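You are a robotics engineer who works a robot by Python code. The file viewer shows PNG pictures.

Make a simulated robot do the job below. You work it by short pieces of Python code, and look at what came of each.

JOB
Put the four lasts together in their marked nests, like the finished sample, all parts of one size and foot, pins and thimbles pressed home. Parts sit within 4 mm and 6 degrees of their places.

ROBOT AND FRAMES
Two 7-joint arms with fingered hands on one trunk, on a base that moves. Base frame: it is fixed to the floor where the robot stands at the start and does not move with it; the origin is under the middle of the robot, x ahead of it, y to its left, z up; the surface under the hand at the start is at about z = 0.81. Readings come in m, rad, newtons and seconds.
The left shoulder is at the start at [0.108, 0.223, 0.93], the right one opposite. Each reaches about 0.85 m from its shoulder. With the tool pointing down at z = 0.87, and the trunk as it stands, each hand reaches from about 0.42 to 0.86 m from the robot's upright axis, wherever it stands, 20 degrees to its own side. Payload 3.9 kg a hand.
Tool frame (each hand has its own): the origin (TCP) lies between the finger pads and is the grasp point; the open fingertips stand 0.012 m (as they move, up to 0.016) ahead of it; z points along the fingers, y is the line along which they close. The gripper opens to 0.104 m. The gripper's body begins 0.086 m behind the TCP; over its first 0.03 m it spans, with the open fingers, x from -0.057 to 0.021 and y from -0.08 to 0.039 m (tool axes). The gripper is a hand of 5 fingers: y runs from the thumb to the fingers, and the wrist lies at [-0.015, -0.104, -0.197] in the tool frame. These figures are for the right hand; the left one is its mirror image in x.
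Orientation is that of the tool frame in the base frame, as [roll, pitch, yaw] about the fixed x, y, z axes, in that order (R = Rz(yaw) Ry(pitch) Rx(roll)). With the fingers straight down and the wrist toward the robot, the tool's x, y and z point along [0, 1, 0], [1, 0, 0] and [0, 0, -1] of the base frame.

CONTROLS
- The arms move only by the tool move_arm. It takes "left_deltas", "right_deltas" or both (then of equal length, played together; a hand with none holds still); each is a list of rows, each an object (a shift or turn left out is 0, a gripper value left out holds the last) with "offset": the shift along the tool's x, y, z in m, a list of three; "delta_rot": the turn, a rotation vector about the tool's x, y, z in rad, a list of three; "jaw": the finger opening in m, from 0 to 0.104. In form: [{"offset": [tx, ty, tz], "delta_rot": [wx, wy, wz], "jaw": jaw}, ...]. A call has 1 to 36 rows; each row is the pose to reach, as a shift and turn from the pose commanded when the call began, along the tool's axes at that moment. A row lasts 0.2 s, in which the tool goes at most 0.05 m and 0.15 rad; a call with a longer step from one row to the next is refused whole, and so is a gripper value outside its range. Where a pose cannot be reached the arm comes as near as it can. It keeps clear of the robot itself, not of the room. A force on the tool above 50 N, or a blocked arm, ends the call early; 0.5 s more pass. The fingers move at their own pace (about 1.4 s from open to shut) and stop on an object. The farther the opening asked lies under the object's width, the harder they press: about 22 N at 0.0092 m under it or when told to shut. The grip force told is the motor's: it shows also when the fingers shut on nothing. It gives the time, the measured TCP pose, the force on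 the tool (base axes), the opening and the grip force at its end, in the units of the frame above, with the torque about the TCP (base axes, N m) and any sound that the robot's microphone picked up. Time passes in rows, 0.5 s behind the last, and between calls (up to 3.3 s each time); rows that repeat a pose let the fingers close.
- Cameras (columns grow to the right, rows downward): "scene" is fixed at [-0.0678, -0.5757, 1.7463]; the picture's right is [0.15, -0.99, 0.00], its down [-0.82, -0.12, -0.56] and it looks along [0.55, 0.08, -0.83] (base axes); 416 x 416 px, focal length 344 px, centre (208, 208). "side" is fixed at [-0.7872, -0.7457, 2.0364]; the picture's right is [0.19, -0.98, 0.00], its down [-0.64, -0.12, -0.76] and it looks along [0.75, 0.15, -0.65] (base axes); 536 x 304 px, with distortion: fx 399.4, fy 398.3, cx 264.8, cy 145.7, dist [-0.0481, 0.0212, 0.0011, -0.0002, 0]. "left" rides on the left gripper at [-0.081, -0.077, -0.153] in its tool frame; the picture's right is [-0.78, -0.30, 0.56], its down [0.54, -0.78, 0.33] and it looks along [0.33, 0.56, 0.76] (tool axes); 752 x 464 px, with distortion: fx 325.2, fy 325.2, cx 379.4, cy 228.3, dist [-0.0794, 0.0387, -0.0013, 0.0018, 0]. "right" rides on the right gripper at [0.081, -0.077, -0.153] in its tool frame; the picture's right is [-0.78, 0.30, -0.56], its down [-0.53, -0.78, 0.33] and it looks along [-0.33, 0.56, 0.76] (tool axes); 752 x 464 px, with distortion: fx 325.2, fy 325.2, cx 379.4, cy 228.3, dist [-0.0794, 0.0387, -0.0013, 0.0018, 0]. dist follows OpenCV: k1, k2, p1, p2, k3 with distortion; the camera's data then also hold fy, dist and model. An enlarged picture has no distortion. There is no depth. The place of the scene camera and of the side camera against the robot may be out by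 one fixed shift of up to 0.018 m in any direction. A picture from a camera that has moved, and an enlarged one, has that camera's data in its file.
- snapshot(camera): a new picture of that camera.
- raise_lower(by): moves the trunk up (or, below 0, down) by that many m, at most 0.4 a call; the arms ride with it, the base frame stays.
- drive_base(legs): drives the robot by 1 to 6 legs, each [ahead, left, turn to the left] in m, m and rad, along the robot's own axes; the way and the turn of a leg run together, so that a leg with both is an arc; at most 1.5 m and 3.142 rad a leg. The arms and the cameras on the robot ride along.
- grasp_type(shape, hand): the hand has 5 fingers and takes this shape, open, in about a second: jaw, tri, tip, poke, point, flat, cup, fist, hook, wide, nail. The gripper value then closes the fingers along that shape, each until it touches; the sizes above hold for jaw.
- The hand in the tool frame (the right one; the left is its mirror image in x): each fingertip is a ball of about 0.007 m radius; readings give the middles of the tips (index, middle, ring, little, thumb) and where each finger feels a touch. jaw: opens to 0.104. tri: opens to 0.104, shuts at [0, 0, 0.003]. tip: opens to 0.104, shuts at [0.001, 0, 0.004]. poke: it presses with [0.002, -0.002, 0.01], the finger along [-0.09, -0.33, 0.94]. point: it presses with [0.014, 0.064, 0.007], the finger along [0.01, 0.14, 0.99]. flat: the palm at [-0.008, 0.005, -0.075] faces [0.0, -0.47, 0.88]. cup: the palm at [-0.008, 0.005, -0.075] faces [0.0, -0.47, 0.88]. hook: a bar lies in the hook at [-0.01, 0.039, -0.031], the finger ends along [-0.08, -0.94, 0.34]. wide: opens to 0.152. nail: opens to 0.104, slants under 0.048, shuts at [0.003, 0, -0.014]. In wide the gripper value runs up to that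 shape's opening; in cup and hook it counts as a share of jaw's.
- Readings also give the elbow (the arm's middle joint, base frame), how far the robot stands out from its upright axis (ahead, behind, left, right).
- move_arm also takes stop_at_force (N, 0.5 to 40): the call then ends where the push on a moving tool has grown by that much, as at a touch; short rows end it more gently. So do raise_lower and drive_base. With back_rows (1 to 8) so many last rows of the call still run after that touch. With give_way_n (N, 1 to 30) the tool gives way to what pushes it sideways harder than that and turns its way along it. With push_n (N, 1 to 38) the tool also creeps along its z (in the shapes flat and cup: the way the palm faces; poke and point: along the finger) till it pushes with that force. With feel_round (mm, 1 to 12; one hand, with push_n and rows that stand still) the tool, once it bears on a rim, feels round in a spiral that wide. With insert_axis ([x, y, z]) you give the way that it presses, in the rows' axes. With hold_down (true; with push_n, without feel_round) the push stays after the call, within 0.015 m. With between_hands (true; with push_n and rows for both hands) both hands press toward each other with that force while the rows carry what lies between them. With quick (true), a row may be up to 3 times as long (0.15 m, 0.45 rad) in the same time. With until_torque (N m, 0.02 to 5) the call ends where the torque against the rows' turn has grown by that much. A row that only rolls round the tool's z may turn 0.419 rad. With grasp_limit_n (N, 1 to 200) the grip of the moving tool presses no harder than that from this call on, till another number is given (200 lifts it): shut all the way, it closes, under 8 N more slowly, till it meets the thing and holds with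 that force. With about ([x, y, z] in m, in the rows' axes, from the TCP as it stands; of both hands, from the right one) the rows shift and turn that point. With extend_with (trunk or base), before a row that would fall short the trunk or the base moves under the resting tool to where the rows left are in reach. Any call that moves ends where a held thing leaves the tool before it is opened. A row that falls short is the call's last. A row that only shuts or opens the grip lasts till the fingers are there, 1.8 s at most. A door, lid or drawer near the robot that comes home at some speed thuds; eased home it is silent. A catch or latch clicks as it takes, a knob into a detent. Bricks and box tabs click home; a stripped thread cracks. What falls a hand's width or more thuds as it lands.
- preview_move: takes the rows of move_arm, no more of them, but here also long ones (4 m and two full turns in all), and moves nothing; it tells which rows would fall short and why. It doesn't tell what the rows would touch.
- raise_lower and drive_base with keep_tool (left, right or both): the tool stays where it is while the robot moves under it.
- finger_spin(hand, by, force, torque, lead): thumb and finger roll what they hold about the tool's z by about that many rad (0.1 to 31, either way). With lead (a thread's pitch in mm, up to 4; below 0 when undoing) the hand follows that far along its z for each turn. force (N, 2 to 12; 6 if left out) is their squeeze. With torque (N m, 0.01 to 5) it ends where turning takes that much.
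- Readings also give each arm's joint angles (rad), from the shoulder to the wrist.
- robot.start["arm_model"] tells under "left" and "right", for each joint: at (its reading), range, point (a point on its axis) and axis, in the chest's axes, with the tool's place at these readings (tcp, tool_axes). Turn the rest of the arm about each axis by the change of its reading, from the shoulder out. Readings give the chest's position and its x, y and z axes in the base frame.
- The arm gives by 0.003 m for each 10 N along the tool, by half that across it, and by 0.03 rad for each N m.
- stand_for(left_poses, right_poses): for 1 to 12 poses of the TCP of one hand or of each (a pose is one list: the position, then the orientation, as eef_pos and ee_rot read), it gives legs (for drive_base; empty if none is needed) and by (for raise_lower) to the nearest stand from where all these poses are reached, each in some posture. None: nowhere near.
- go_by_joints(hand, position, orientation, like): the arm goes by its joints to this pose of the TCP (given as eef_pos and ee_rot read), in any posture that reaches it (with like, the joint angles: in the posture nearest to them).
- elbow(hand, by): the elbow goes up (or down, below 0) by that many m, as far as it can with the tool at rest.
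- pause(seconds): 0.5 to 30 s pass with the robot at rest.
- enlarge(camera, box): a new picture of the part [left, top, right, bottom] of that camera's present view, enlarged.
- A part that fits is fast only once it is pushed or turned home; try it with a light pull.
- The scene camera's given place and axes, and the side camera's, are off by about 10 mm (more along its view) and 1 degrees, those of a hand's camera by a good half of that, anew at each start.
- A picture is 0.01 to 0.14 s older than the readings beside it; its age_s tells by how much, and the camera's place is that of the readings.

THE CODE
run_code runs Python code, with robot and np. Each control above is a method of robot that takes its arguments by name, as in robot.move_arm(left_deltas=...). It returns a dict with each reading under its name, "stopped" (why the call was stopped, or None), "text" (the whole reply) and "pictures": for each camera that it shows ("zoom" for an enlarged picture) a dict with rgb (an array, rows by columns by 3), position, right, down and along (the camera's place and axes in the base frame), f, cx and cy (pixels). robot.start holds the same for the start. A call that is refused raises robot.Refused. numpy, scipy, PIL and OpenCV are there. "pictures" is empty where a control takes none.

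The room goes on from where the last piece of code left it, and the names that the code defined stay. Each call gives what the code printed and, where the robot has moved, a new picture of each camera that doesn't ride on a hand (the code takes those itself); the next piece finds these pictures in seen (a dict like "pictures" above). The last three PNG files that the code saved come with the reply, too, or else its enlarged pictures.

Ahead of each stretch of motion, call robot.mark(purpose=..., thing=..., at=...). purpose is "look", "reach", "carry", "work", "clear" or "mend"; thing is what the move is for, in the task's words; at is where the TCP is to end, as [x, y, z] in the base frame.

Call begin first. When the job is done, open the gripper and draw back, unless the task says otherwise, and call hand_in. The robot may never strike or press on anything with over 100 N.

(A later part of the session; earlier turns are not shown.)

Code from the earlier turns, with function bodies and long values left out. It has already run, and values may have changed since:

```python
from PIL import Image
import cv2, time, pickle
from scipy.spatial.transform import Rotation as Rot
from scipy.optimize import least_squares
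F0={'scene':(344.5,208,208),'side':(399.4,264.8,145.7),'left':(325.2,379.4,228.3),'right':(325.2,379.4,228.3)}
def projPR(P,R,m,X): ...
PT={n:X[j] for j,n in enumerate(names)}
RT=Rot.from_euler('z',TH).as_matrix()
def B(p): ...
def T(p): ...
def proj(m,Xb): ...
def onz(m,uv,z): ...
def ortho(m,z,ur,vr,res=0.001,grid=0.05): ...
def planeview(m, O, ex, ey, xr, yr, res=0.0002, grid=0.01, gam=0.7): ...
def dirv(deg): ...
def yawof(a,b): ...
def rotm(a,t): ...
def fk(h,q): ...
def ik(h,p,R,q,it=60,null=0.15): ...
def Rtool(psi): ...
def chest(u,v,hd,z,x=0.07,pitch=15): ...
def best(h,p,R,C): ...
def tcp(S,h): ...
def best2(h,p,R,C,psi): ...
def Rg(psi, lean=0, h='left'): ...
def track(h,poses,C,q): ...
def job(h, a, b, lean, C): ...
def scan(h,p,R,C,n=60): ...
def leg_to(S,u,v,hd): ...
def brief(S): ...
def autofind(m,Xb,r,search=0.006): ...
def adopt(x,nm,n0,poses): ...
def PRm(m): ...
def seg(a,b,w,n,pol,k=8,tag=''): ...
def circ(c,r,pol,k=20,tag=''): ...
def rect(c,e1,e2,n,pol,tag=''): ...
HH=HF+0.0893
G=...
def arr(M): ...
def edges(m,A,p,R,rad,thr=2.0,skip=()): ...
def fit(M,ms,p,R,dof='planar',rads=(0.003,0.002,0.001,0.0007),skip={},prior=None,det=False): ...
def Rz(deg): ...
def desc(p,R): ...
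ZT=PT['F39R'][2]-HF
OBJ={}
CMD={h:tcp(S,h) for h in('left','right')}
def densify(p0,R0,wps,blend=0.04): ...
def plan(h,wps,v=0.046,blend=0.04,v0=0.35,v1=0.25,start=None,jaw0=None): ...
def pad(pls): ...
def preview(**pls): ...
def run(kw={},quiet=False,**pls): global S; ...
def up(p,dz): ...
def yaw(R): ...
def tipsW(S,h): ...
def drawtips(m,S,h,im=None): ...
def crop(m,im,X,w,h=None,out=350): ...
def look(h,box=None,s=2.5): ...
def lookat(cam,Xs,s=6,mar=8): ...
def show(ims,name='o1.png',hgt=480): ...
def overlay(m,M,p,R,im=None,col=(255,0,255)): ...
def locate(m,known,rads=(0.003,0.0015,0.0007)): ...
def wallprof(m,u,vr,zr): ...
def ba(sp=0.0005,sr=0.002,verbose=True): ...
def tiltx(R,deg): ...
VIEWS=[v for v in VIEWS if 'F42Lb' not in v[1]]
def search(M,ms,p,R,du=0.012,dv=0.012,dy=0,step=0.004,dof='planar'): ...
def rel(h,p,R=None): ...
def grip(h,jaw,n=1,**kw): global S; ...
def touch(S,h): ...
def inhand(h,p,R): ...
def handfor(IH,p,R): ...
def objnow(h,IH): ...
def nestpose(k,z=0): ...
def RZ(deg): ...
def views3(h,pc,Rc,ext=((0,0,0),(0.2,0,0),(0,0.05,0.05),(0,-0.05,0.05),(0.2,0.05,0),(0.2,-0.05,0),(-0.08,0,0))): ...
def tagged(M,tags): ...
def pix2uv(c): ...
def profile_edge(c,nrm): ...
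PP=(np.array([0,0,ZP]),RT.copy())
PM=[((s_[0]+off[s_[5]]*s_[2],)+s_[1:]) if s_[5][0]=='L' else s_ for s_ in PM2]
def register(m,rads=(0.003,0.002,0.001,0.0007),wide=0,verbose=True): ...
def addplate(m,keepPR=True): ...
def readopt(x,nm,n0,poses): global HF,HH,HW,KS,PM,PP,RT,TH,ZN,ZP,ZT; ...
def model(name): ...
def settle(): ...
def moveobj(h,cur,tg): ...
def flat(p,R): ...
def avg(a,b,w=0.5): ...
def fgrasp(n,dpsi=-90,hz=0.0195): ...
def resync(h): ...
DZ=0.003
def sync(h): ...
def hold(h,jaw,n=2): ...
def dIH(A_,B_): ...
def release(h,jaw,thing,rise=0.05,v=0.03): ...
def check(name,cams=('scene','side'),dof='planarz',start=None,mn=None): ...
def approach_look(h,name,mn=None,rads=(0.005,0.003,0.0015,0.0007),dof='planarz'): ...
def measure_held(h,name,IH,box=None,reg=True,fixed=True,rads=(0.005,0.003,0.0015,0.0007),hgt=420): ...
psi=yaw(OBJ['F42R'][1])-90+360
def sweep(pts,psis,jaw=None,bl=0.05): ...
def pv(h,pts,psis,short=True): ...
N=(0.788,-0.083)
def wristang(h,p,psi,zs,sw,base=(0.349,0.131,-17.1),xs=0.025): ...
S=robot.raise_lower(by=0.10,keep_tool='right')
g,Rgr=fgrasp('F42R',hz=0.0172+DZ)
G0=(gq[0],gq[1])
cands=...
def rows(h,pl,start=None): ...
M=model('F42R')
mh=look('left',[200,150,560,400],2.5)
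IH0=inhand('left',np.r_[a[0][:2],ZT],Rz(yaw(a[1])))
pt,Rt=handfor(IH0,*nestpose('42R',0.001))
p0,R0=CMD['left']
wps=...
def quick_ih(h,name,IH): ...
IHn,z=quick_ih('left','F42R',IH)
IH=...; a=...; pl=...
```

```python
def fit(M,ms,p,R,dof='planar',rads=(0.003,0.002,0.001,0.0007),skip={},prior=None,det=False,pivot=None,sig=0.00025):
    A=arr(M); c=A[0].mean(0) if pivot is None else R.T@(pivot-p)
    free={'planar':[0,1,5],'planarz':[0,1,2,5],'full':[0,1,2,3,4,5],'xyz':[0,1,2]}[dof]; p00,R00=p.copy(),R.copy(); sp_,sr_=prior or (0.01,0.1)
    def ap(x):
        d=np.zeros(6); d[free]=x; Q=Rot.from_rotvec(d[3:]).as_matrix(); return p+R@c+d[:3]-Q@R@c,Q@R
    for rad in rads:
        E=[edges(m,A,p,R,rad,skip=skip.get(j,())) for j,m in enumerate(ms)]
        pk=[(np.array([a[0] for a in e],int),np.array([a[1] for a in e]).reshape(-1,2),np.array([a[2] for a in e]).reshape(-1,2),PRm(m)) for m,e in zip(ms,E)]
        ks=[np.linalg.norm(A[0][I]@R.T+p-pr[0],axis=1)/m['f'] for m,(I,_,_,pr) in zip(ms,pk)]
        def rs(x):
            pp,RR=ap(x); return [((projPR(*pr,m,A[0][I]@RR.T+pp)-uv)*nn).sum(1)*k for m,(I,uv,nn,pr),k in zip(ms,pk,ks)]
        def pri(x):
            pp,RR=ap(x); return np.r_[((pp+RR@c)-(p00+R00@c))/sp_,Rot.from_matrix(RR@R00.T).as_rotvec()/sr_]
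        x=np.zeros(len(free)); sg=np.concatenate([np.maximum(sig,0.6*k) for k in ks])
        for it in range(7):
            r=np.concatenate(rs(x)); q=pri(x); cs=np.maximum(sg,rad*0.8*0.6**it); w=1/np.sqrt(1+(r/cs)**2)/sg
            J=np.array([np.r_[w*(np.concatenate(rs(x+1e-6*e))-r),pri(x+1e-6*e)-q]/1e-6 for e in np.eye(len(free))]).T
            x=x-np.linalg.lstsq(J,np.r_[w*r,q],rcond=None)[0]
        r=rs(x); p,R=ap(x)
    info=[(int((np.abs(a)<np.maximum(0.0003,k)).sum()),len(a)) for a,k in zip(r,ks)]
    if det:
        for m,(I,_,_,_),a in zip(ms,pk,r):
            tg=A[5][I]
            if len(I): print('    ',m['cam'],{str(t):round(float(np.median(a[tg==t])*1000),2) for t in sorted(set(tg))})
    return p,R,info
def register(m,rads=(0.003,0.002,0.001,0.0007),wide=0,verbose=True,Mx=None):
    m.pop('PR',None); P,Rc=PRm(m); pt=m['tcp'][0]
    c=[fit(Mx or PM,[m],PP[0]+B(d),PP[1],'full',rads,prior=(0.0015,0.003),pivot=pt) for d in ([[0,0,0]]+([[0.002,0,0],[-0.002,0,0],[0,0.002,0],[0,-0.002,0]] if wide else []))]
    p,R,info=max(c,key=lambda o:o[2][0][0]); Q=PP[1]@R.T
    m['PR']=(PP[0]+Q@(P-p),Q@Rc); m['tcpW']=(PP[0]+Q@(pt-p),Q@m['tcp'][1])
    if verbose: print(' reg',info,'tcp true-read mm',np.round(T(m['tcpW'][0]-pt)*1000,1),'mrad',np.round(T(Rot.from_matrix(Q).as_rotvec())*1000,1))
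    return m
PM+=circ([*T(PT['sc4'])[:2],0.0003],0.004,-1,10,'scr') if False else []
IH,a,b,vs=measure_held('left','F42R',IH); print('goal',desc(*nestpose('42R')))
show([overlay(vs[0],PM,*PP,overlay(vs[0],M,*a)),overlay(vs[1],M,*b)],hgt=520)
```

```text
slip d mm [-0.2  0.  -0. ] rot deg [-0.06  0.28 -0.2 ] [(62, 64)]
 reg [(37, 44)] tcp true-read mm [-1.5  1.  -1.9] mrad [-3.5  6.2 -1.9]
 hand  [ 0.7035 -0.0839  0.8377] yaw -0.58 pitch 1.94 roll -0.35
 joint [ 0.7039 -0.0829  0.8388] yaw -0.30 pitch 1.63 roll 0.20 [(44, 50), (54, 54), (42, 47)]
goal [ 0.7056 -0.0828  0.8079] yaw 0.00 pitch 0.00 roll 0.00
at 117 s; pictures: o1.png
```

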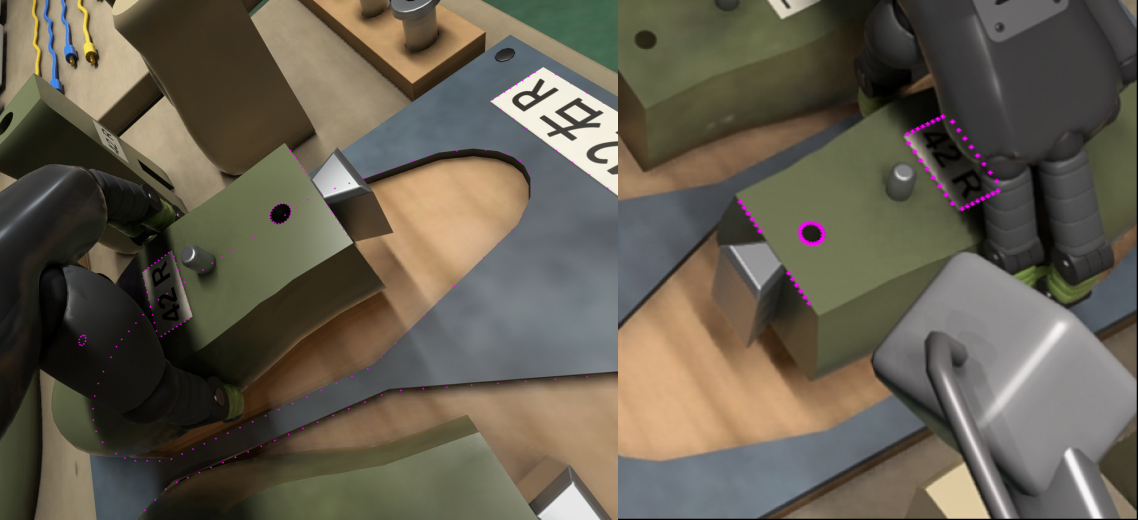

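```python
cur=avg(a,b,0.3); pt,Rt=moveobj('left',cur,nestpose('42R'))
run(dict(stop_at_force=9),left=plan('left',[(up(pt,0.012),Rt,None),(up(pt,-0.003),Rt,None)],v=0.012,blend=0.002)); touch(S,'left')
IH,a,b,vs=measure_held('left','F42R',IH,hgt=300)
```

```text
left rows 4 err mm [-0.5 -1.4  4. ] mrad [-3.2  5.1 -5.2]
t 118.3 stopped None base [0.349 0.131] -17.1 chest z 1.2381
  left [ 0.7888 -0.0815  0.8307] psi -89.8 z [ 0.027 -0.005 -1.   ] w 0.0811 gf 21.8 F [ 0.3 -1.  -4.2] M [ 0.07 -0.    0.  ] q [ 1.04  0.23 -1.41  1.27  1.23 -0.81 -0.32] el [0.71 0.31 1.08]
  right [ 0.5935 -0.4214  1.2365] psi -16.9 z [ 0.002  0.    -1.   ] w 0.1039 gf 0.1 F [ 0.2 -0.5 -0.3] M [-0.01 -0.01 -0.01] q [ 0.19  1.82  0.24  1.82  1.73 -1.3   0.3 ] el [ 0.21 -0.39  1.33]
  > left_touch: [[-0.0079, 0.0426, 0.0048], [0.0083, 0.0448, 0.0049], -, -, [0.0024, -0.0412, 0.0039]]
  > left joints allow a turn about the tool's z of: [1.047, -2.094]
left w 0.0811 gf 21.8 tips [[-0.0101, 0.0473, 0.0036], [0.0091, 0.0489, 0.0037], [0.0249, -0.0047, -0.0664], [0.0366, -0.0057, -0.0712], [0.0014, -0.0454, 0.0034]]
 slip d mm [0.6 0.1 0. ] rot deg [ 0.15 -0.5  -0.54] [(64, 64)]
 reg [(44, 55)] tcp true-read mm [0.4 1.8 0.2] mrad [-0.2 -0.5  0.2]
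 hand  [ 0.7077 -0.0806  0.8087] yaw -0.93 pitch -0.43 roll -0.05
 joint [ 0.708  -0.0809  0.8068] yaw -1.43 pitch -1.24 roll -0.55 [(25, 55), (43, 52), (39, 46)]
at 118 s; pictures: scene, side, o1.png
```

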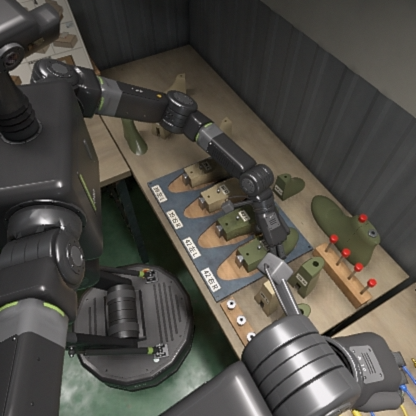

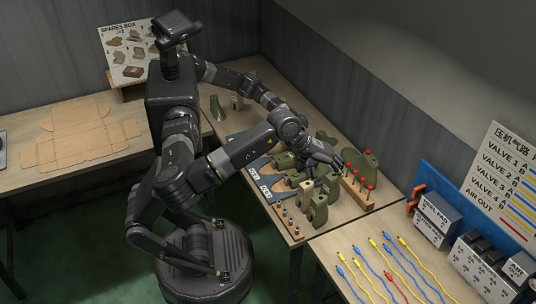

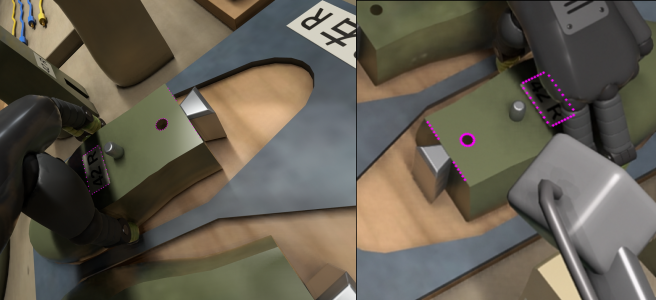

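```python
cur=flat(*avg(a,b,0.6)); tg=nestpose('42R'); tg=(np.r_[tg[0][:2],cur[0][2]-0.0015],tg[1]); tg=(tg[0]+B([0.0005,0.0003,0]),tg[1])
pt,Rt=moveobj('left',cur,tg); run(quiet=True,left=[(pt,Rt,None)]); print(T(S['left_wrist_force']))
release('left',0.093,'forepart 42 R',0.06); brief(S); sync('left'); settle()
OBJ['F42R'],_=check('F42R',start=nestpose('42R'))
for n in('F42L','F39R','F39L'): OBJ[n],_=check(n)
zs=np.array([3,10,20,30,40,50,60,70,80,90,100,110,120,128])*1e-3
hw=np.array([30.3,31,30.3,29,27.3,25.7,24,22.3,21,20,19.3,18.8,18.5,18.3])*1e-3
PROF={}; ims=[]
def outline(prof):
    M=[]
    for sd,(zz,ww) in zip((1,-1),prof):
        for z_ in np.arange(0.006,0.127,0.006):
            y=np.interp(z_,zz,ww); dy=(np.interp(z_+0.002,zz,ww)-np.interp(z_-0.002,zz,ww))/0.004; t=np.array([0,sd*dy,1]); t/=np.linalg.norm(t)
            M.append((np.array([0,sd*y,z_]),t,np.array([-0.7,-sd*0.7,0]),np.array([0.05,sd*1.0,0.1]),0,'o%+d'%sd))
    return M
for n in ('H39R','H39L','H42R','H42L'):
    vs_=[m for m,o in VIEWS if n in o]; OBJ[n]=fit(model(n),vs_,*OBJ[n],'planar',(0.001,0.0007))[:2]
    p,R=OBJ[n]; k=1 if '39' in n else 1.07; prof=[]
    good=[m for m in vs_ if (PRm(m)[0]-p)@R[:,0]/np.linalg.norm(PRm(m)[0]-p)>0.25]
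    for sd in (1,-1):
        Z=np.arange(0.004,0.129,0.002); W=np.interp(Z,zs,hw)*k; Ms=[(np.array([0,sd*w,z_]),np.array([0,0,1.]),np.array([0,-sd,0.]),np.array([1.,0,0]),0,'o') for z_,w in zip(Z,W)]
        A=arr(Ms); dz=[];dw=[]
        for mm in good:
            for i,uv,nn in edges(mm,A,p,R,0.002,2.5):
                Xw=A[0][i]@R.T+p; d=(proj(mm,Xw+0.001*sd*R[:,1])-proj(mm,Xw))@nn; dz.append(Z[i]); dw.append((uv-proj(mm,Xw))@nn/d*0.001)
        dz,dw=np.array(dz),np.array(dw); c=least_squares(lambda c:np.polyval(c,dz/0.13)-dw,np.zeros(4),loss='cauchy',f_scale=0.0002).x
        prof.append((Z,W+np.polyval(c,Z/0.13))); print(n,sd,len(dz),np.round(np.polyval(c,np.array([0.01,0.045,0.08,0.12])/0.13)*1000,1),round(1000*np.median(np.abs(np.polyval(c,dz/0.13)-dw)),2))
    PROF[n]=prof; mm=good[0]; im=mm['rgb'].copy()
    for s_ in outline(prof): uv=proj(mm,p+R@s_[0])-0.5; cv2.circle(im,(int(uv[0]*16),int(uv[1]*16)),12,(255,0,255),-1,cv2.LINE_AA,4)
    ims.append(crop(mm,im,p+[0,0,0.07],220,260,out=360))
show(ims,hgt=425)
```

```text
[ 0.8048  0.3902 -0.3   ]
t 122.9 stopped None base [0.349 0.131] -17.1 chest z 1.238
  left [ 0.7887 -0.0812  0.8878] psi -88.2 z [ 0.024 -0.002 -1.   ] w 0.0941 gf 0.0 F [ 0.1 -0.5 -0.1] M [-0.01 -0.    0.03] q [ 1.11  0.26 -1.37  1.4   1.21 -0.91 -0.19] el [0.72 0.32 1.1 ]
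  right [ 0.5932 -0.4213  1.2366] psi -16.9 z [ 0.003  0.    -1.   ] w 0.1039 gf 0.0 F [-0.6 -0.1  0.8] M [-0.03 -0.03  0.  ] q [ 0.19  1.82  0.24  1.82  1.74 -1.3   0.3 ] el [ 0.21 -0.39  1.33]
  > left joints allow a turn about the tool's z of: [1.222, -2.443]
F42R [ 0.7053 -0.0832  0.8075] yaw 0.52 pitch 0.00 roll 0.00 [(64, 64), (59, 60)]
F42L [0.7059 0.0329 0.8075] yaw 0.11 pitch 0.00 roll 0.00 [(64, 64), (64, 64)]
F39R [0.7101 0.1485 0.8071] yaw -0.18 pitch 0.00 roll 0.00 [(55, 58), (16, 20)]
F39L [0.7083 0.2607 0.8098] yaw 0.54 pitch 0.00 roll 0.00 [(64, 64), (1, 6)]
H39R 1 235 [-0.4 -1.1 -0.2  0.8] 0.13
H39R -1 257 [2.1 0.8 0.5 0.7] 0.13
H39L 1 124 [2.  0.2 0.4 0.7] 0.13
H39L -1 158 [-0.3 -1.2 -0.3  0.6] 0.08
H42R 1 230 [-0.4 -1.1 -0.2  0.9] 0.07
H42R -1 215 [1.5 0.8 0.6 0.8] 0.08
H42L 1 76 [2.3 0.6 0.5 0.9] 0.09
H42L -1 166 [-0.3 -1.2 -0.2  0.8] 0.11
at 123 s; pictures: scene, side, o1.png
```

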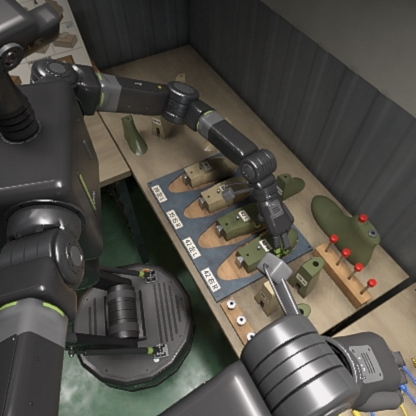

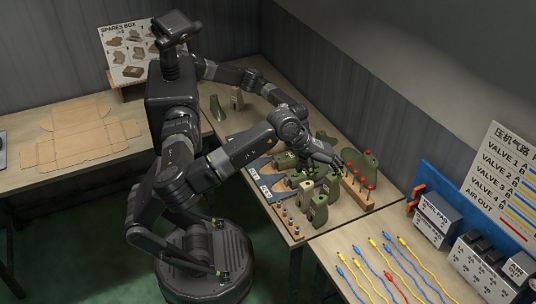

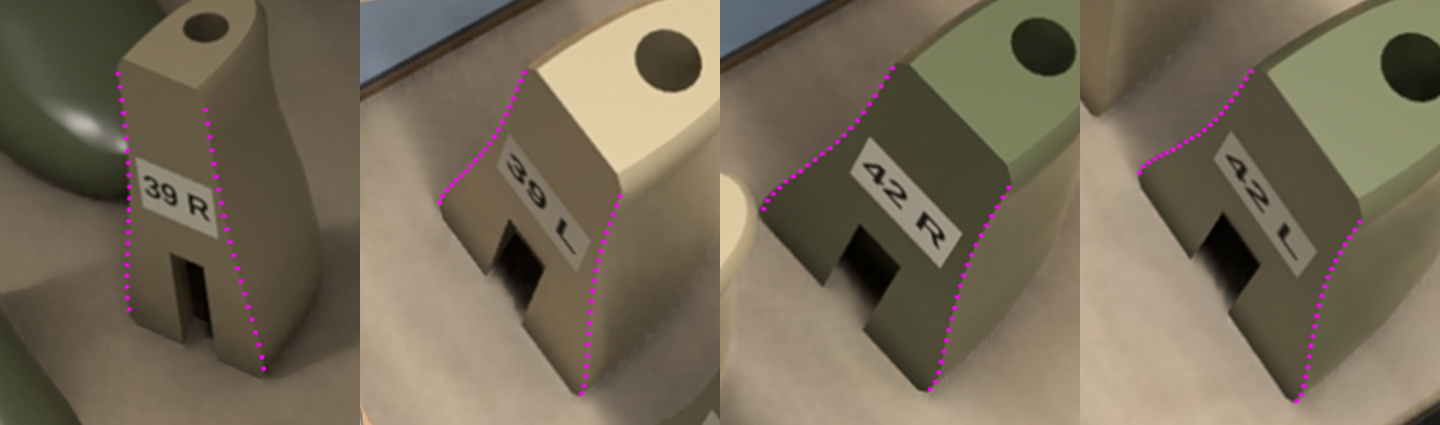

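```python
_model=model
def model(name):
    M=_model(name)
    return M+outline(PROF[name]) if name[0]=='H' else M
def check(name,cams=('scene','side'),dof='planar',start=None,mn=None,z=None):
    M=model(mn or name); p,R=start or OBJ[name]; p=p.copy()
    if z is not None: p[2]=z
    Xs=arr(M)[0]@R.T+p; ms=[lookat(c,Xs,mar=12) for c in cams]; a=fit(M,ms,p,R,dof,(0.003,0.0015,0.0007)); print(name,desc(*a[:2]),a[2]); return a[:2],ms
ZN=0.8075
for n in('F42L','F39R','F39L'): OBJ[n],_=check(n,z=ZN)
def hgrasp(n,h):
    p,R=OBJ[n]; ps=yaw(R)+(-90 if h=='left' else 90)
    return p+R@[-0.0245 if '39' in n else -0.026,0,HH-0.024+DZ],Rtool(ps)
g,Rgr=hgrasp('H39R','left'); gq=T(g); psi=(yaw(OBJ['H39R'][1])-90)%360; print(gq,psi)
q=T(CMD['left'][0]); G0=(gq[0],gq[1])
there=[(q[0]+0.01,q[1]+0.04,0.94),(0.82,0.22,0.98),(0.80,0.45,1.0),(*G0,0.995),(*G0,0.965)]; tp=[-70,-5,70,psi,psi]
back=[(*G0,gq[2]),(*G0,0.96),(0.77,0.50,1.005),(0.78,0.35,1.01),(0.72,0.2,1.01),(0.685,0.148,1.005),(0.685,0.148,0.92)]; bp=[psi,psi,80,10,-60,-90,-90]
print(pv('left',there+back,tp+bp))
pl=plan('left',sweep(there,tp,0.07),v=0.0485,v0=0.6); r=preview(left=pl)
Image.fromarray(np.zeros((8,8,3),np.uint8)).save('o1.png')
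```

```text
F42L [0.7059 0.0329 0.8075] yaw 0.11 pitch 0.00 roll 0.00 [(64, 64), (64, 64)]
F39R [0.71   0.1483 0.8075] yaw -0.20 pitch 0.00 roll 0.00 [(55, 58), (16, 22)]
F39L [0.7091 0.2625 0.8075] yaw 0.54 pitch 0.00 roll 0.00 [(64, 64), (0, 4)]
[0.7387 0.5326 0.9113] 120.24500645990648
every row is in reach
preview {'left': 28} every row is in reach
left fingertips at the last pose, as now bent (base frame): [[0.901, -0.215, 0.96], [0.885, -0.21, 0.96], [0.846, -0.258, 1.019], [0.836, -0.255, 1.026], [0.851, -0.311, 0.961]]
at 123 s; pictures: scene, side, o1.png
```

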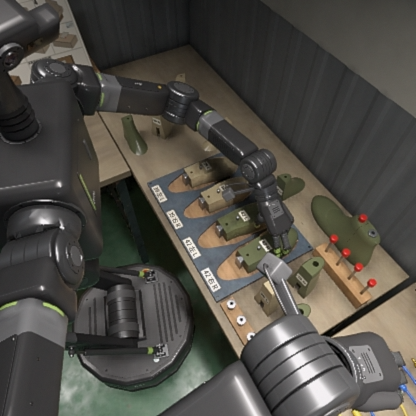

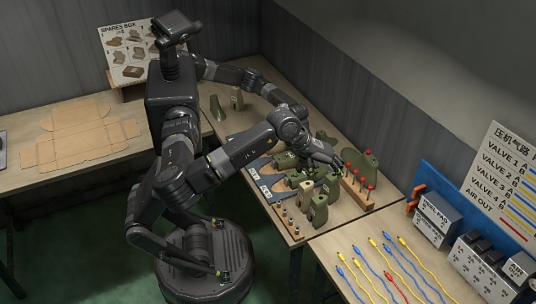

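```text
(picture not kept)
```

```python
robot.mark(purpose='reach',thing='heel 39 R',at=g.tolist())
run(left=pl); touch(S,'left'); a,mh=approach_look('left','H39R')
fit(model('H39R'),[mh],*a,'planarz',(0.001,0.0007),det=True);
```

```text
left rows 28 err mm [ 0.7 -1.2 -0.7] mrad [-4.4 -9.5 -7.5]
t 129.5 stopped None base [0.349 0.131] -17.1 chest z 1.2384
  left [0.7394 0.5314 0.9643] psi 119.8 z [ 0.009 -0.004 -1.   ] w 0.0685 gf 0.0 F [0.4 1.1 0.1] M [0.   0.   0.01] q [ 1.84  1.48 -2.11  2.02  1.33 -1.94  2.93] el [0.57 0.64 1.24]
  right [ 0.5927 -0.4197  1.2366] psi -16.9 z [ 0.002 -0.002 -1.   ] w 0.1039 gf 0.1 F [ 0.3  0.3 -0.8] M [0. 0. 0.] q [ 0.2   1.81  0.24  1.81  1.74 -1.3   0.3 ] el [ 0.21 -0.39  1.33]
  > left joints allow a turn about the tool's z of: [5.76, 0.0]
left w 0.0685 gf 0.0 tips [[-0.0083, 0.0422, 0.0042], [0.0084, 0.0431, 0.0039], [0.0243, -0.0073, -0.0565], [0.0366, -0.0079, -0.0621], [0.0003, -0.0432, 0.0022]]
H39R hand [0.7177 0.5183 0.8003] yaw -150.32 pitch 0.00 roll 0.00 [(54, 56)] was [0.7175 0.5203 0.7981] yaw -149.75 pitch 0.00 roll 0.00
     left {'hole': 0.12, 'o+1': 0.04, 'top': -0.09}
at 130 s; pictures: scene, side, o1.png
```

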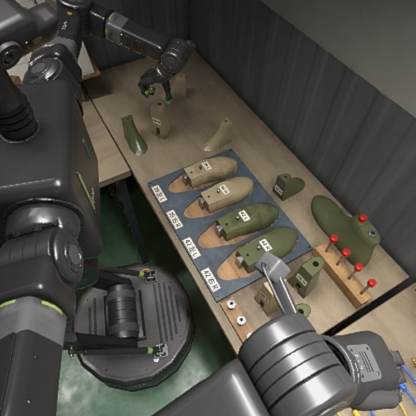

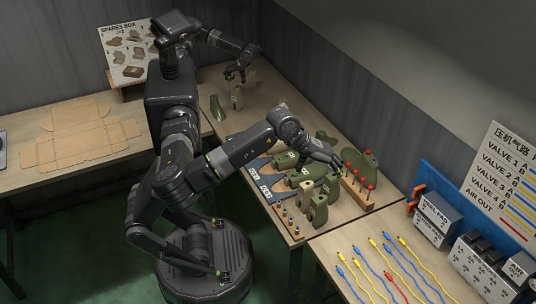

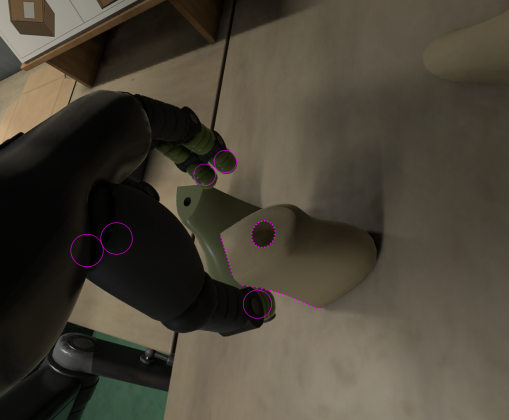

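```python
a=fit(model('H39R'),[mh],np.r_[a[0][:2],ZT+0.001],a[1],'planar',(0.001,0.0007))[:2]; OBJ['H39R']=(np.r_[a[0][:2],ZT],Rz(-149.9))
g,Rgr=hgrasp('H39R','left'); sync('left')
def pick(h,g,Rgr,jo,jc,above=0.03,v=0.025,**kw):
    run(kw,quiet=True,**{h:plan(h,[(up(g,above),Rgr,jo),(g,Rgr,jo)],v=v,blend=0.015)+[(g,Rgr,jo),(g,Rgr,jc),(g,Rgr,jc),(g,Rgr,jc)]}); brief(S); touch(S,h)
pick('left',g,Rgr,0.07,0.015)
M=model('H39R'); settle(); mg=look('left',[200,120,620,464],2.5)
a=fit(M,[mg],*OBJ['H39R'],'planarz',(0.005,0.003,0.0015,0.0007),det=True); print(desc(*a[:2]),a[2])
a2=fit(M,[mg],*a[:2],'full',(0.0015,0.0007),prior=(0.003,0.01)); print(desc(*a2[:2]),a2[2])
b,ms_=check('H39R',dof='full')
show([drawtips(mg,S,'left',overlay(mg,M,*a[:2])),overlay(ms_[0],M,*b)],hgt=480)
```

```text
t 132.6 stopped None base [0.349 0.131] -17.1 chest z 1.2384
  left [0.7384 0.5321 0.9121] psi 120.4 z [-0.005  0.004 -1.   ] w 0.0322 gf 22.1 F [-0.4  0.3  1.1] M [-0.01 -0.01  0.01] q [ 1.71  1.41 -2.16  1.95  1.31 -1.79  2.98] el [0.59 0.63 1.24]
  right [ 0.5928 -0.4198  1.2365] psi -16.9 z [ 0.002 -0.002 -1.   ] w 0.1039 gf 0.0 F [ 0.3 -0.7  0.2] M [ 0.01 -0.01 -0.01] q [ 0.2   1.81  0.24  1.81  1.74 -1.3   0.3 ] el [ 0.21 -0.39  1.33]
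  > left_mean force: [0.19, 0.27, 0.22]
  > left_touch: [[-0.0078, 0.0175, 0.005], [0.0097, 0.0194, 0.0038], -, -, [-0.0001, -0.0209, 0.0039]]
  > right_mean force: [0.1, -0.09, 0.09]
  > left joints allow a turn about the tool's z of: [2.443, 0.0]
left w 0.0322 gf 22.1 tips [[-0.0088, 0.0228, 0.0038], [0.0089, 0.0233, 0.0041], [0.0248, -0.0067, -0.0617], [0.0355, -0.0077, -0.0677], [0.0006, -0.0258, 0.003]]
     left {'hole': 0.03, 'o+1': -0.08}
[0.7187 0.5184 0.8008] yaw -149.81 pitch 0.00 roll 0.00 [(17, 17)]
[0.7188 0.5184 0.8004] yaw -149.86 pitch 0.12 roll 0.11 [(17, 17)]
H39R [0.7179 0.5193 0.7979] yaw -148.32 pitch -0.02 roll -0.24 [(74, 79), (79, 87)]
at 133 s; pictures: scene, side, o1.png
```

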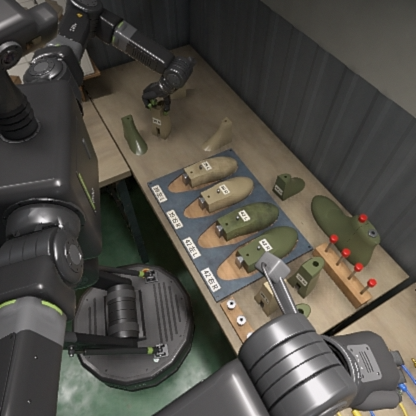

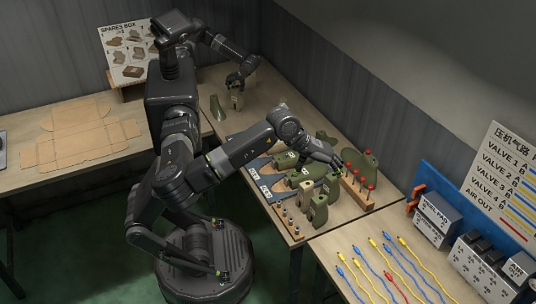

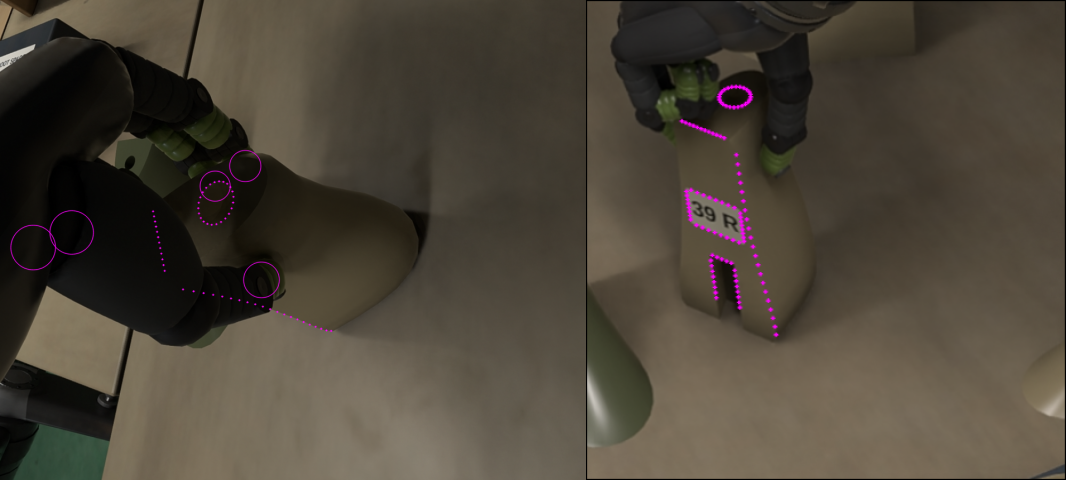

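```python
IH=inhand('left',a2[0],Rz(yaw(b[1])))
def heelgoal(k,d=0.0017,z=0):
    p,R=OBJ['F'+k]; return p+R@[-d,0,z],R
pt,Rt=handfor(IH,*heelgoal('39R',z=0.054)); p0,R0=CMD['left']; print(T(pt))
wps=[(up(p0,0.05),R0,None,0.02)]+sweep([(0.77,0.50,1.005),(0.78,0.35,1.015),(0.72,0.2,1.012)],[80,10,-60])+[(up(pt,0.03),Rt,None,0.02),(pt,Rt,None)]
pl=plan('left',wps,v=0.047,v0=0.25); r=preview(left=pl)
if 'every row' in r['text']:
    robot.mark(purpose='carry',thing='heel 39 R',at=up(pt,-0.054).tolist())
    run(left=pl); touch(S,'left')
    IH,a,b,vs=measure_held('left','H39R',IH,hgt=520,rads=(0.003,0.0015,0.0007)); print('goal',desc(*heelgoal('39R')))
```

```text
[0.6843 0.147  0.9732]
preview {'left': 31} every row is in reach
left fingertips at the last pose, as now bent (base frame): [[0.511, -0.461, 0.968], [0.521, -0.476, 0.968], [0.556, -0.47, 1.034], [0.562, -0.479, 1.04], [0.556, -0.439, 0.969]]
left rows 31 err mm [ 2.  -1.2 -1.6] mrad [ 6.2 -0.1  7. ]
t 139.8 stopped None base [0.349 0.131] -17.1 chest z 1.2399
  left [0.6864 0.1458 0.9716] psi -91.1 z [ 0.002  0.001 -1.   ] w 0.0312 gf 22.1 F [ 0.3  0.  -3. ] M [ 0.01 -0.01 -0.01] q [ 1.83  0.97 -2.15  2.29  1.43 -0.56  0.01] el [0.69 0.53 1.28]
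  right [ 0.5938 -0.4212  1.2353] psi -16.9 z [ 0.003  0.    -1.   ] w 0.1039 gf 0.1 F [-0.2 -0.3  1. ] M [-0.    0.03 -0.01] q [ 0.2   1.81  0.23  1.82  1.73 -1.29  0.3 ] el [ 0.21 -0.39  1.33]
  > left_touch: [[-0.0078, 0.0178, 0.0044], [0.0096, 0.0202, 0.0049], -, -, [-0.0007, -0.0214, 0.0043]]
  > left joints allow a turn about the tool's z of: [3.316, 0.0]
left w 0.0312 gf 22.1 tips [[-0.0086, 0.0219, 0.0038], [0.0089, 0.0233, 0.0041], [0.0251, -0.0027, -0.0647], [0.0376, -0.0056, -0.0701], [0.0006, -0.0258, 0.003]]
 slip d mm [ 0.2  6.7 -1.4] rot deg [ 0.43 -0.58 -4.79] [(34, 34)]
 reg [(158, 171)] tcp true-read mm [-0.6  2.6 -0.3] mrad [-2.7  3.4  0.6]
 hand  [0.7098 0.1504 0.8602] yaw -4.56 pitch -0.36 roll 0.64
 joint [0.7102 0.1502 0.8602] yaw -4.33 pitch -0.55 roll 0.52 [(34, 34), (6, 17), (10, 25)]
goal [0.7083 0.1483 0.8075] yaw -0.20 pitch 0.00 roll 0.00
at 140 s; pictures: scene, side, o1.png
```

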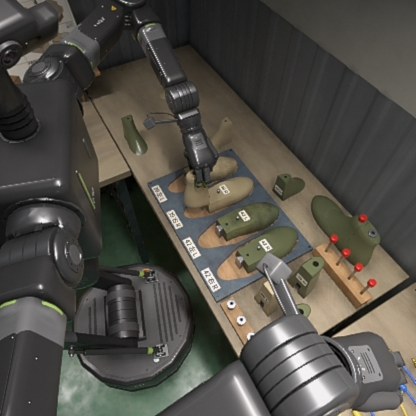

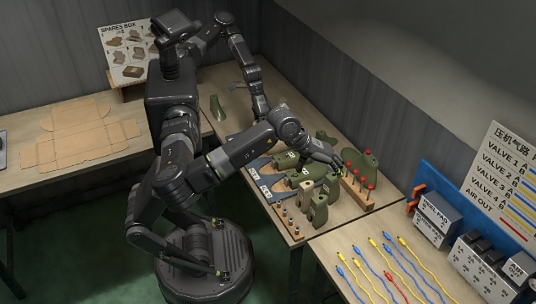

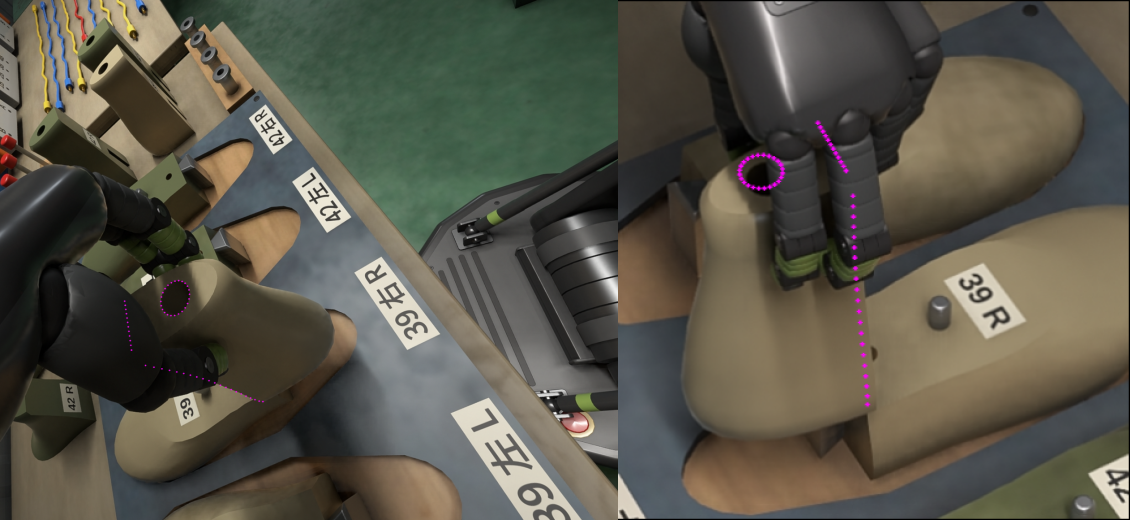

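```python
mh,ms,md=vs
def enh(im,g=0.6): 
    x=(im/255.)**g; lo,hi=np.percentile(x,[1,99]); return (255*np.clip((x-lo)/(hi-lo),0,1)).astype(np.uint8)
def sub(m,box):
    # box in base-camera pixels -> crop of a mosaic
    f0,cx0,cy0=F0[m['cam']]; k=m['f']/f0
    l,t,r_,b_=[int(round(x)) for x in (m['cx']+(box[0]-cx0)*k,m['cy']+(box[1]-cy0)*k,m['cx']+(box[2]-cx0)*k,m['cy']+(box[3]-cy0)*k)]
    return m['rgb'][t:b_,l:r_]
bx=[320,200,520,400]
A_,B_=enh(sub(mg,bx)),enh(sub(mh,bx))
ea=cv2.Canny(cv2.GaussianBlur(A_,(0,0),1.5),12,30); C_=B_.copy(); C_[ea>0]=(255,0,255)
Xb=a[0]+[0,0,0.02]
Image.fromarray(np.vstack([np.hstack([A_,B_,C_]),np.hstack([enh(crop(ms,ms['rgb'],Xb,170,out=500)),enh(crop(md,md['rgb'],Xb,150,out=500)),enh(crop(ms,overlay(ms,M,*b),Xb,170,out=500))])])).save('o1.png')
```

```text
at 140 s; pictures: o1.png
```

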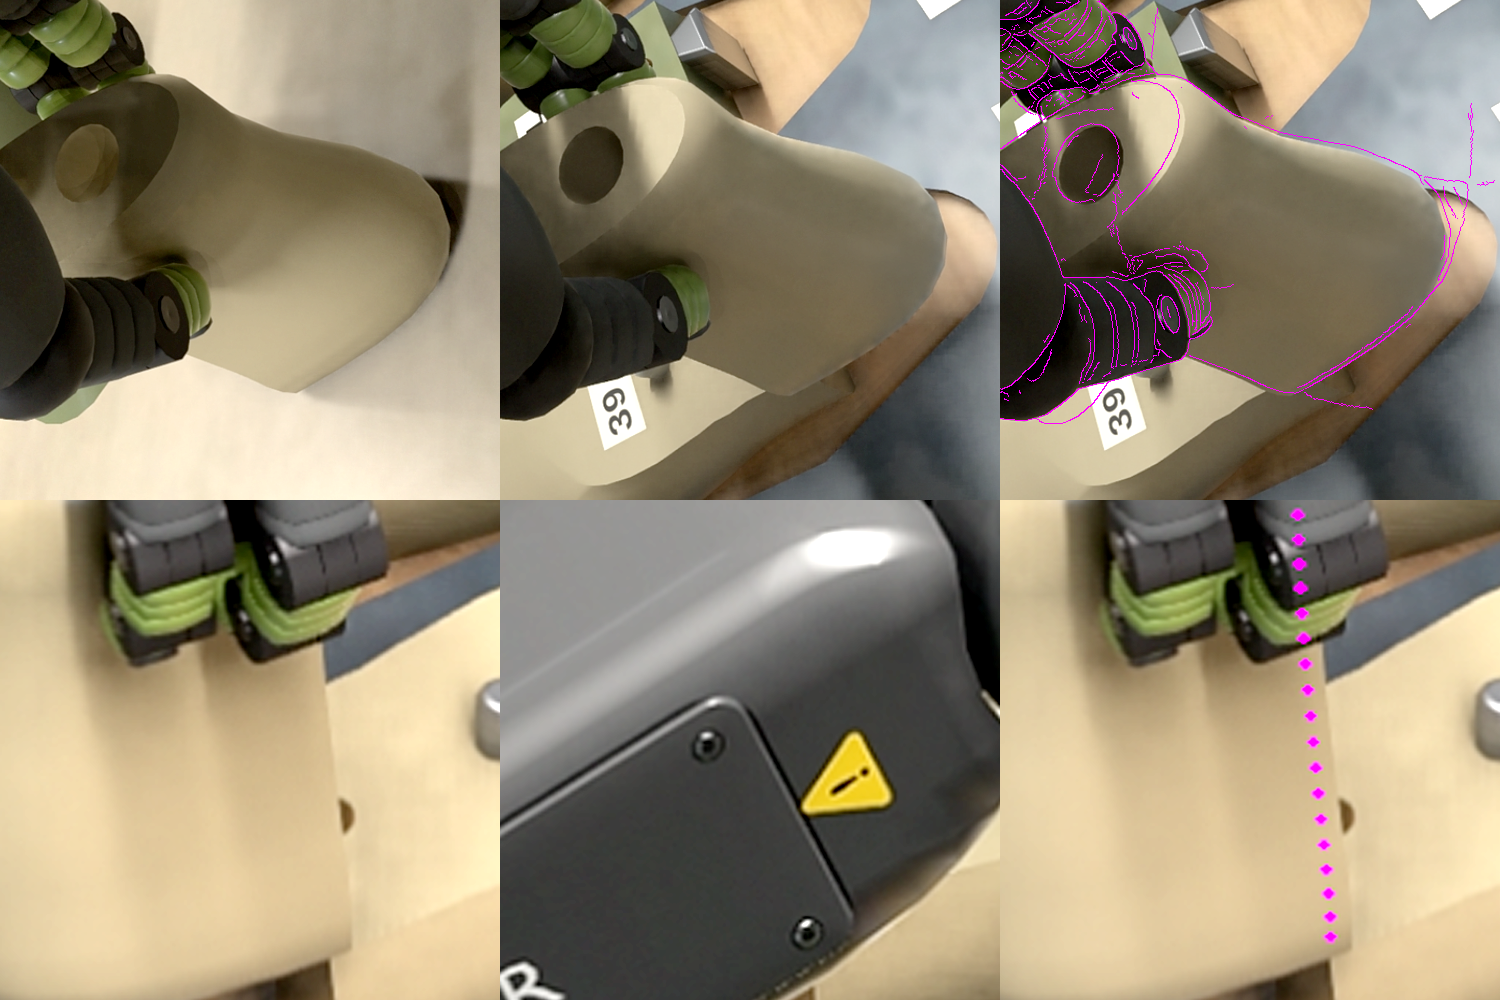

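```python
TOPO={}
for n in ('H39L','H42L','H42R'):
    p,R=OBJ[n]; g_=G[int(n[1:3])]; L=-g_['tx']+(0.0238 if '39' in n else 0.0256); W=g_['tw']
    th=np.linspace(-1,1,41)*np.radians(80); e_=2/2.35
    pts=np.c_[-L*np.abs(np.cos(th))**e_,W*np.sign(th)*np.abs(np.sin(th))**e_,np.full(41,HH)]
    for it in range(2):
        tt=np.gradient(pts,axis=0); tt/=np.linalg.norm(tt,axis=1)[:,None]; ww=np.c_[tt[:,1],-tt[:,0],0*tt[:,0]]; ww*=np.sign((ww*([g_['tx']*0.6,0,HH]-pts)).sum(1))[:,None]
        A=arr([(pts[i],tt[i],ww[i],np.array([0,0,1.]),1,'u') for i in range(41)]); I=[];D=[]
        for mm in [m for m,o in VIEWS if n in o and m['cam']!='side']:
            for i,uv,nn in edges(mm,A,p,R,0.0012,2.0):
                Xw=A[0][i]@R.T+p; d=(proj(mm,Xw+0.001*R@ww[i])-proj(mm,Xw))@nn; I.append(i); D.append((uv-proj(mm,Xw))@nn/d*0.001)
        I,D=np.array(I),np.array(D); c=least_squares(lambda c:np.polyval(c,I/20-1)-D,np.zeros(7),loss='cauchy',f_scale=0.00015).x
        pts=pts+np.polyval(c,np.arange(41)/20-1)[:,None]*ww
    print(n,len(I),round(1000*np.median(np.abs(np.polyval(c,I/20-1)-D)),2),np.round(pts[[0,8,14,20,26,32,40],:2]*1000,1).tolist()); TOPO[n]=pts
TOPO['H39R']=TOPO['H39L']*[1,-1,1]
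def topo(n):
    pts=TOPO[n]; tt=np.gradient(pts,axis=0); tt/=np.linalg.norm(tt,axis=1)[:,None]; ww=np.c_[tt[:,1],-tt[:,0],0*tt[:,0]]; ww*=np.sign((ww*([-0.018,0,HH]-pts)).sum(1))[:,None]
    return [(pts[i],tt[i],ww[i],np.array([0,0,1.]),0,'u') for i in range(0,41)]
def model(name):
    M=_model(name)
    return M+outline(PROF[name])+topo(name) if name[0]=='H' else M
M=model('H39R')
for y0 in (-3,0,2):
    p0_,R0_=a[0],Rz(y0)
    x=fit(M,[mh],p0_,R0_,'full',(0.002,0.0012,0.0007),prior=(0.003,0.015)); print('hand',desc(*x[:2]),x[2])
    x=fit(M,[mh,ms],p0_,R0_,'full',(0.003,0.002,0.0012,0.0007),prior=(0.003,0.015),det=y0==2); print('both',desc(*x[:2]),x[2])
f=fit(model('F39R'),[ms],*OBJ['F39R'],'planar',(0.001,0.0007)); print(desc(*f[:2]),f[2])
show([crop(mh,overlay(mh,M,*x[:2]),x[0]+[-0.01,0.02,0.09],520,out=520),overlay(ms,M,*x[:2])],hgt=520)
```

```text
H39L 82 0.09 [[-12.0, -16.3], [-37.9, -13.4], [-49.2, -7.7], [-52.7, -0.0], [-49.1, 7.6], [-37.8, 13.3], [-11.9, 16.1]]
H42L 82 0.06 [[-12.8, -17.5], [-40.5, -14.5], [-52.7, -8.3], [-56.4, -0.0], [-52.6, 8.2], [-40.5, 14.4], [-12.8, 17.4]]
H42R 155 0.09 [[-12.8, -17.4], [-40.5, -14.3], [-52.7, -8.4], [-56.6, -0.0], [-52.6, 8.3], [-40.5, 14.4], [-12.8, 17.4]]
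hand [0.7113 0.1503 0.8583] yaw -2.24 pitch -0.43 roll 0.65 [(69, 71)]
both [0.7127 0.1498 0.8576] yaw -1.40 pitch -0.88 roll 0.50 [(66, 70), (44, 57)]
hand [0.7123 0.15   0.858 ] yaw -1.16 pitch -0.76 roll 0.40 [(68, 71)]
both [0.7126 0.15   0.8574] yaw -1.13 pitch -0.83 roll 0.56 [(62, 71), (59, 70)]
hand [0.7126 0.1501 0.8583] yaw 0.16 pitch -0.98 roll 0.07 [(60, 68)]
     left {'hole': 0.15, 'o+1': 0.01, 'u': -0.05}
     scene {'hole': 0.01, 'o-1': -0.04, 'top': -0.38, 'u': 0.11}
both [0.7124 0.1502 0.8574] yaw -0.67 pitch -0.79 roll 0.56 [(59, 69), (60, 72)]
[0.71   0.1483 0.8075] yaw -0.23 pitch 0.00 roll 0.00 [(41, 41)]
at 140 s; pictures: o1.png
```

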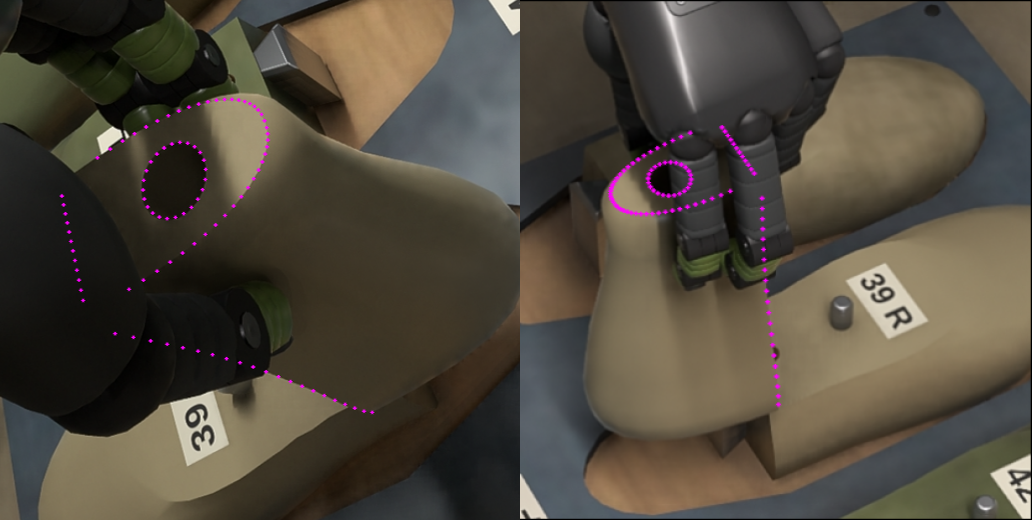

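```python
cur=(B([0.7125,0.1501,0.8575]),RT@Rot.from_euler('ZYX',[-1.0,-0.8,0.5],degrees=True).as_matrix())
def toW(m,pose):  # world pose -> pose in the hand, via a registered view
    pt,Rt=m['tcpW']; return Rt.T@(pose[0]-pt),Rt.T@pose[1]
IH=toW(mh,cur)
def insert_heel(h,k,cur,guard=5):
    z0=cur[0][2]-ZN; W=[moveobj(h,cur,heelgoal(k,d,z)) for d,z in [(0.0017,z0),(0.0017,0.028),(0.0005,0.012),(0.0003,-0.003)]]
    pl=plan(h,[(*W[0],None)],v=0.004); pl+=[pl[-1]]+plan(h,[(*w,None) for w in W[1:]],v=0.005,blend=0.002,start=W[0],v0=1,v1=1)
    run(dict(stop_at_force=guard),**{h:pl}); touch(S,h)
robot.mark(purpose='work',thing='heel 39 R onto its dovetail',at=moveobj('left',cur,heelgoal('39R'))[0].tolist())
insert_heel('left','39R',cur)
IH,a,b,vs=measure_held('left','H39R',IH,hgt=420,rads=(0.003,0.0015,0.0007))
```

```text
left rows 14 err mm [ 1.1 -0.3  2.3] mrad [3.9 3.1 6.1]
t 143.4 stopped stopped in row 14 (left hand): the force on the tool changed by as much as was asked; the commanded pose now lies on the row's line, as far along as the tool got base [0.349 0.131] -17.1 chest z 1.2398
  left [0.6843 0.1454 0.9229] psi -90.3 z [-0.015 -0.011 -1.   ] w 0.0311 gf 21.7 F [-0.6 -0.3 -1.5] M [-0.   -0.04  0.01] q [ 1.7   0.94 -2.18  2.23  1.25 -0.47  0.09] el [0.7  0.52 1.25]
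  right [ 0.5936 -0.4213  1.2353] psi -16.9 z [ 0.003  0.    -1.   ] w 0.1039 gf 0.0 F [ 0.3 -0.2  0.4] M [ 0.04 -0.    0.02] q [ 0.2   1.81  0.23  1.82  1.73 -1.29  0.3 ] el [ 0.2  -0.39  1.32]
  > left_touch: [[-0.0063, 0.0181, 0.0041], [0.0098, 0.0196, 0.0047], -, -, [-0.0002, -0.0213, 0.0044]]
  > left joints allow a turn about the tool's z of: [0.0, -2.443]
  > stopped in row 14 (left hand): the force on the tool changed by as much as was asked; the commanded pose now lies on the row's line, as far along as the tool got
left w 0.0311 gf 21.7 tips [[-0.0066, 0.0214, 0.0036], [0.0089, 0.0233, 0.0041], [0.0251, -0.0027, -0.0647], [0.0376, -0.0056, -0.0701], [0.0006, -0.0258, 0.003]]
 slip d mm [-0.3 -3.6 -0.8] rot deg [-0.21  0.1   1.92] [(59, 64)]
 reg [(149, 160)] tcp true-read mm [-1.2  1.9 -0.4] mrad [-1.1 -5.5  1. ]
 hand  [0.7086 0.1491 0.8093] yaw 1.69 pitch -0.23 roll -0.27
 joint [0.7091 0.1486 0.8081] yaw 0.77 pitch -0.10 roll 0.05 [(55, 65), (54, 69), (10, 20)]
at 143 s; pictures: scene, side, o1.png
```

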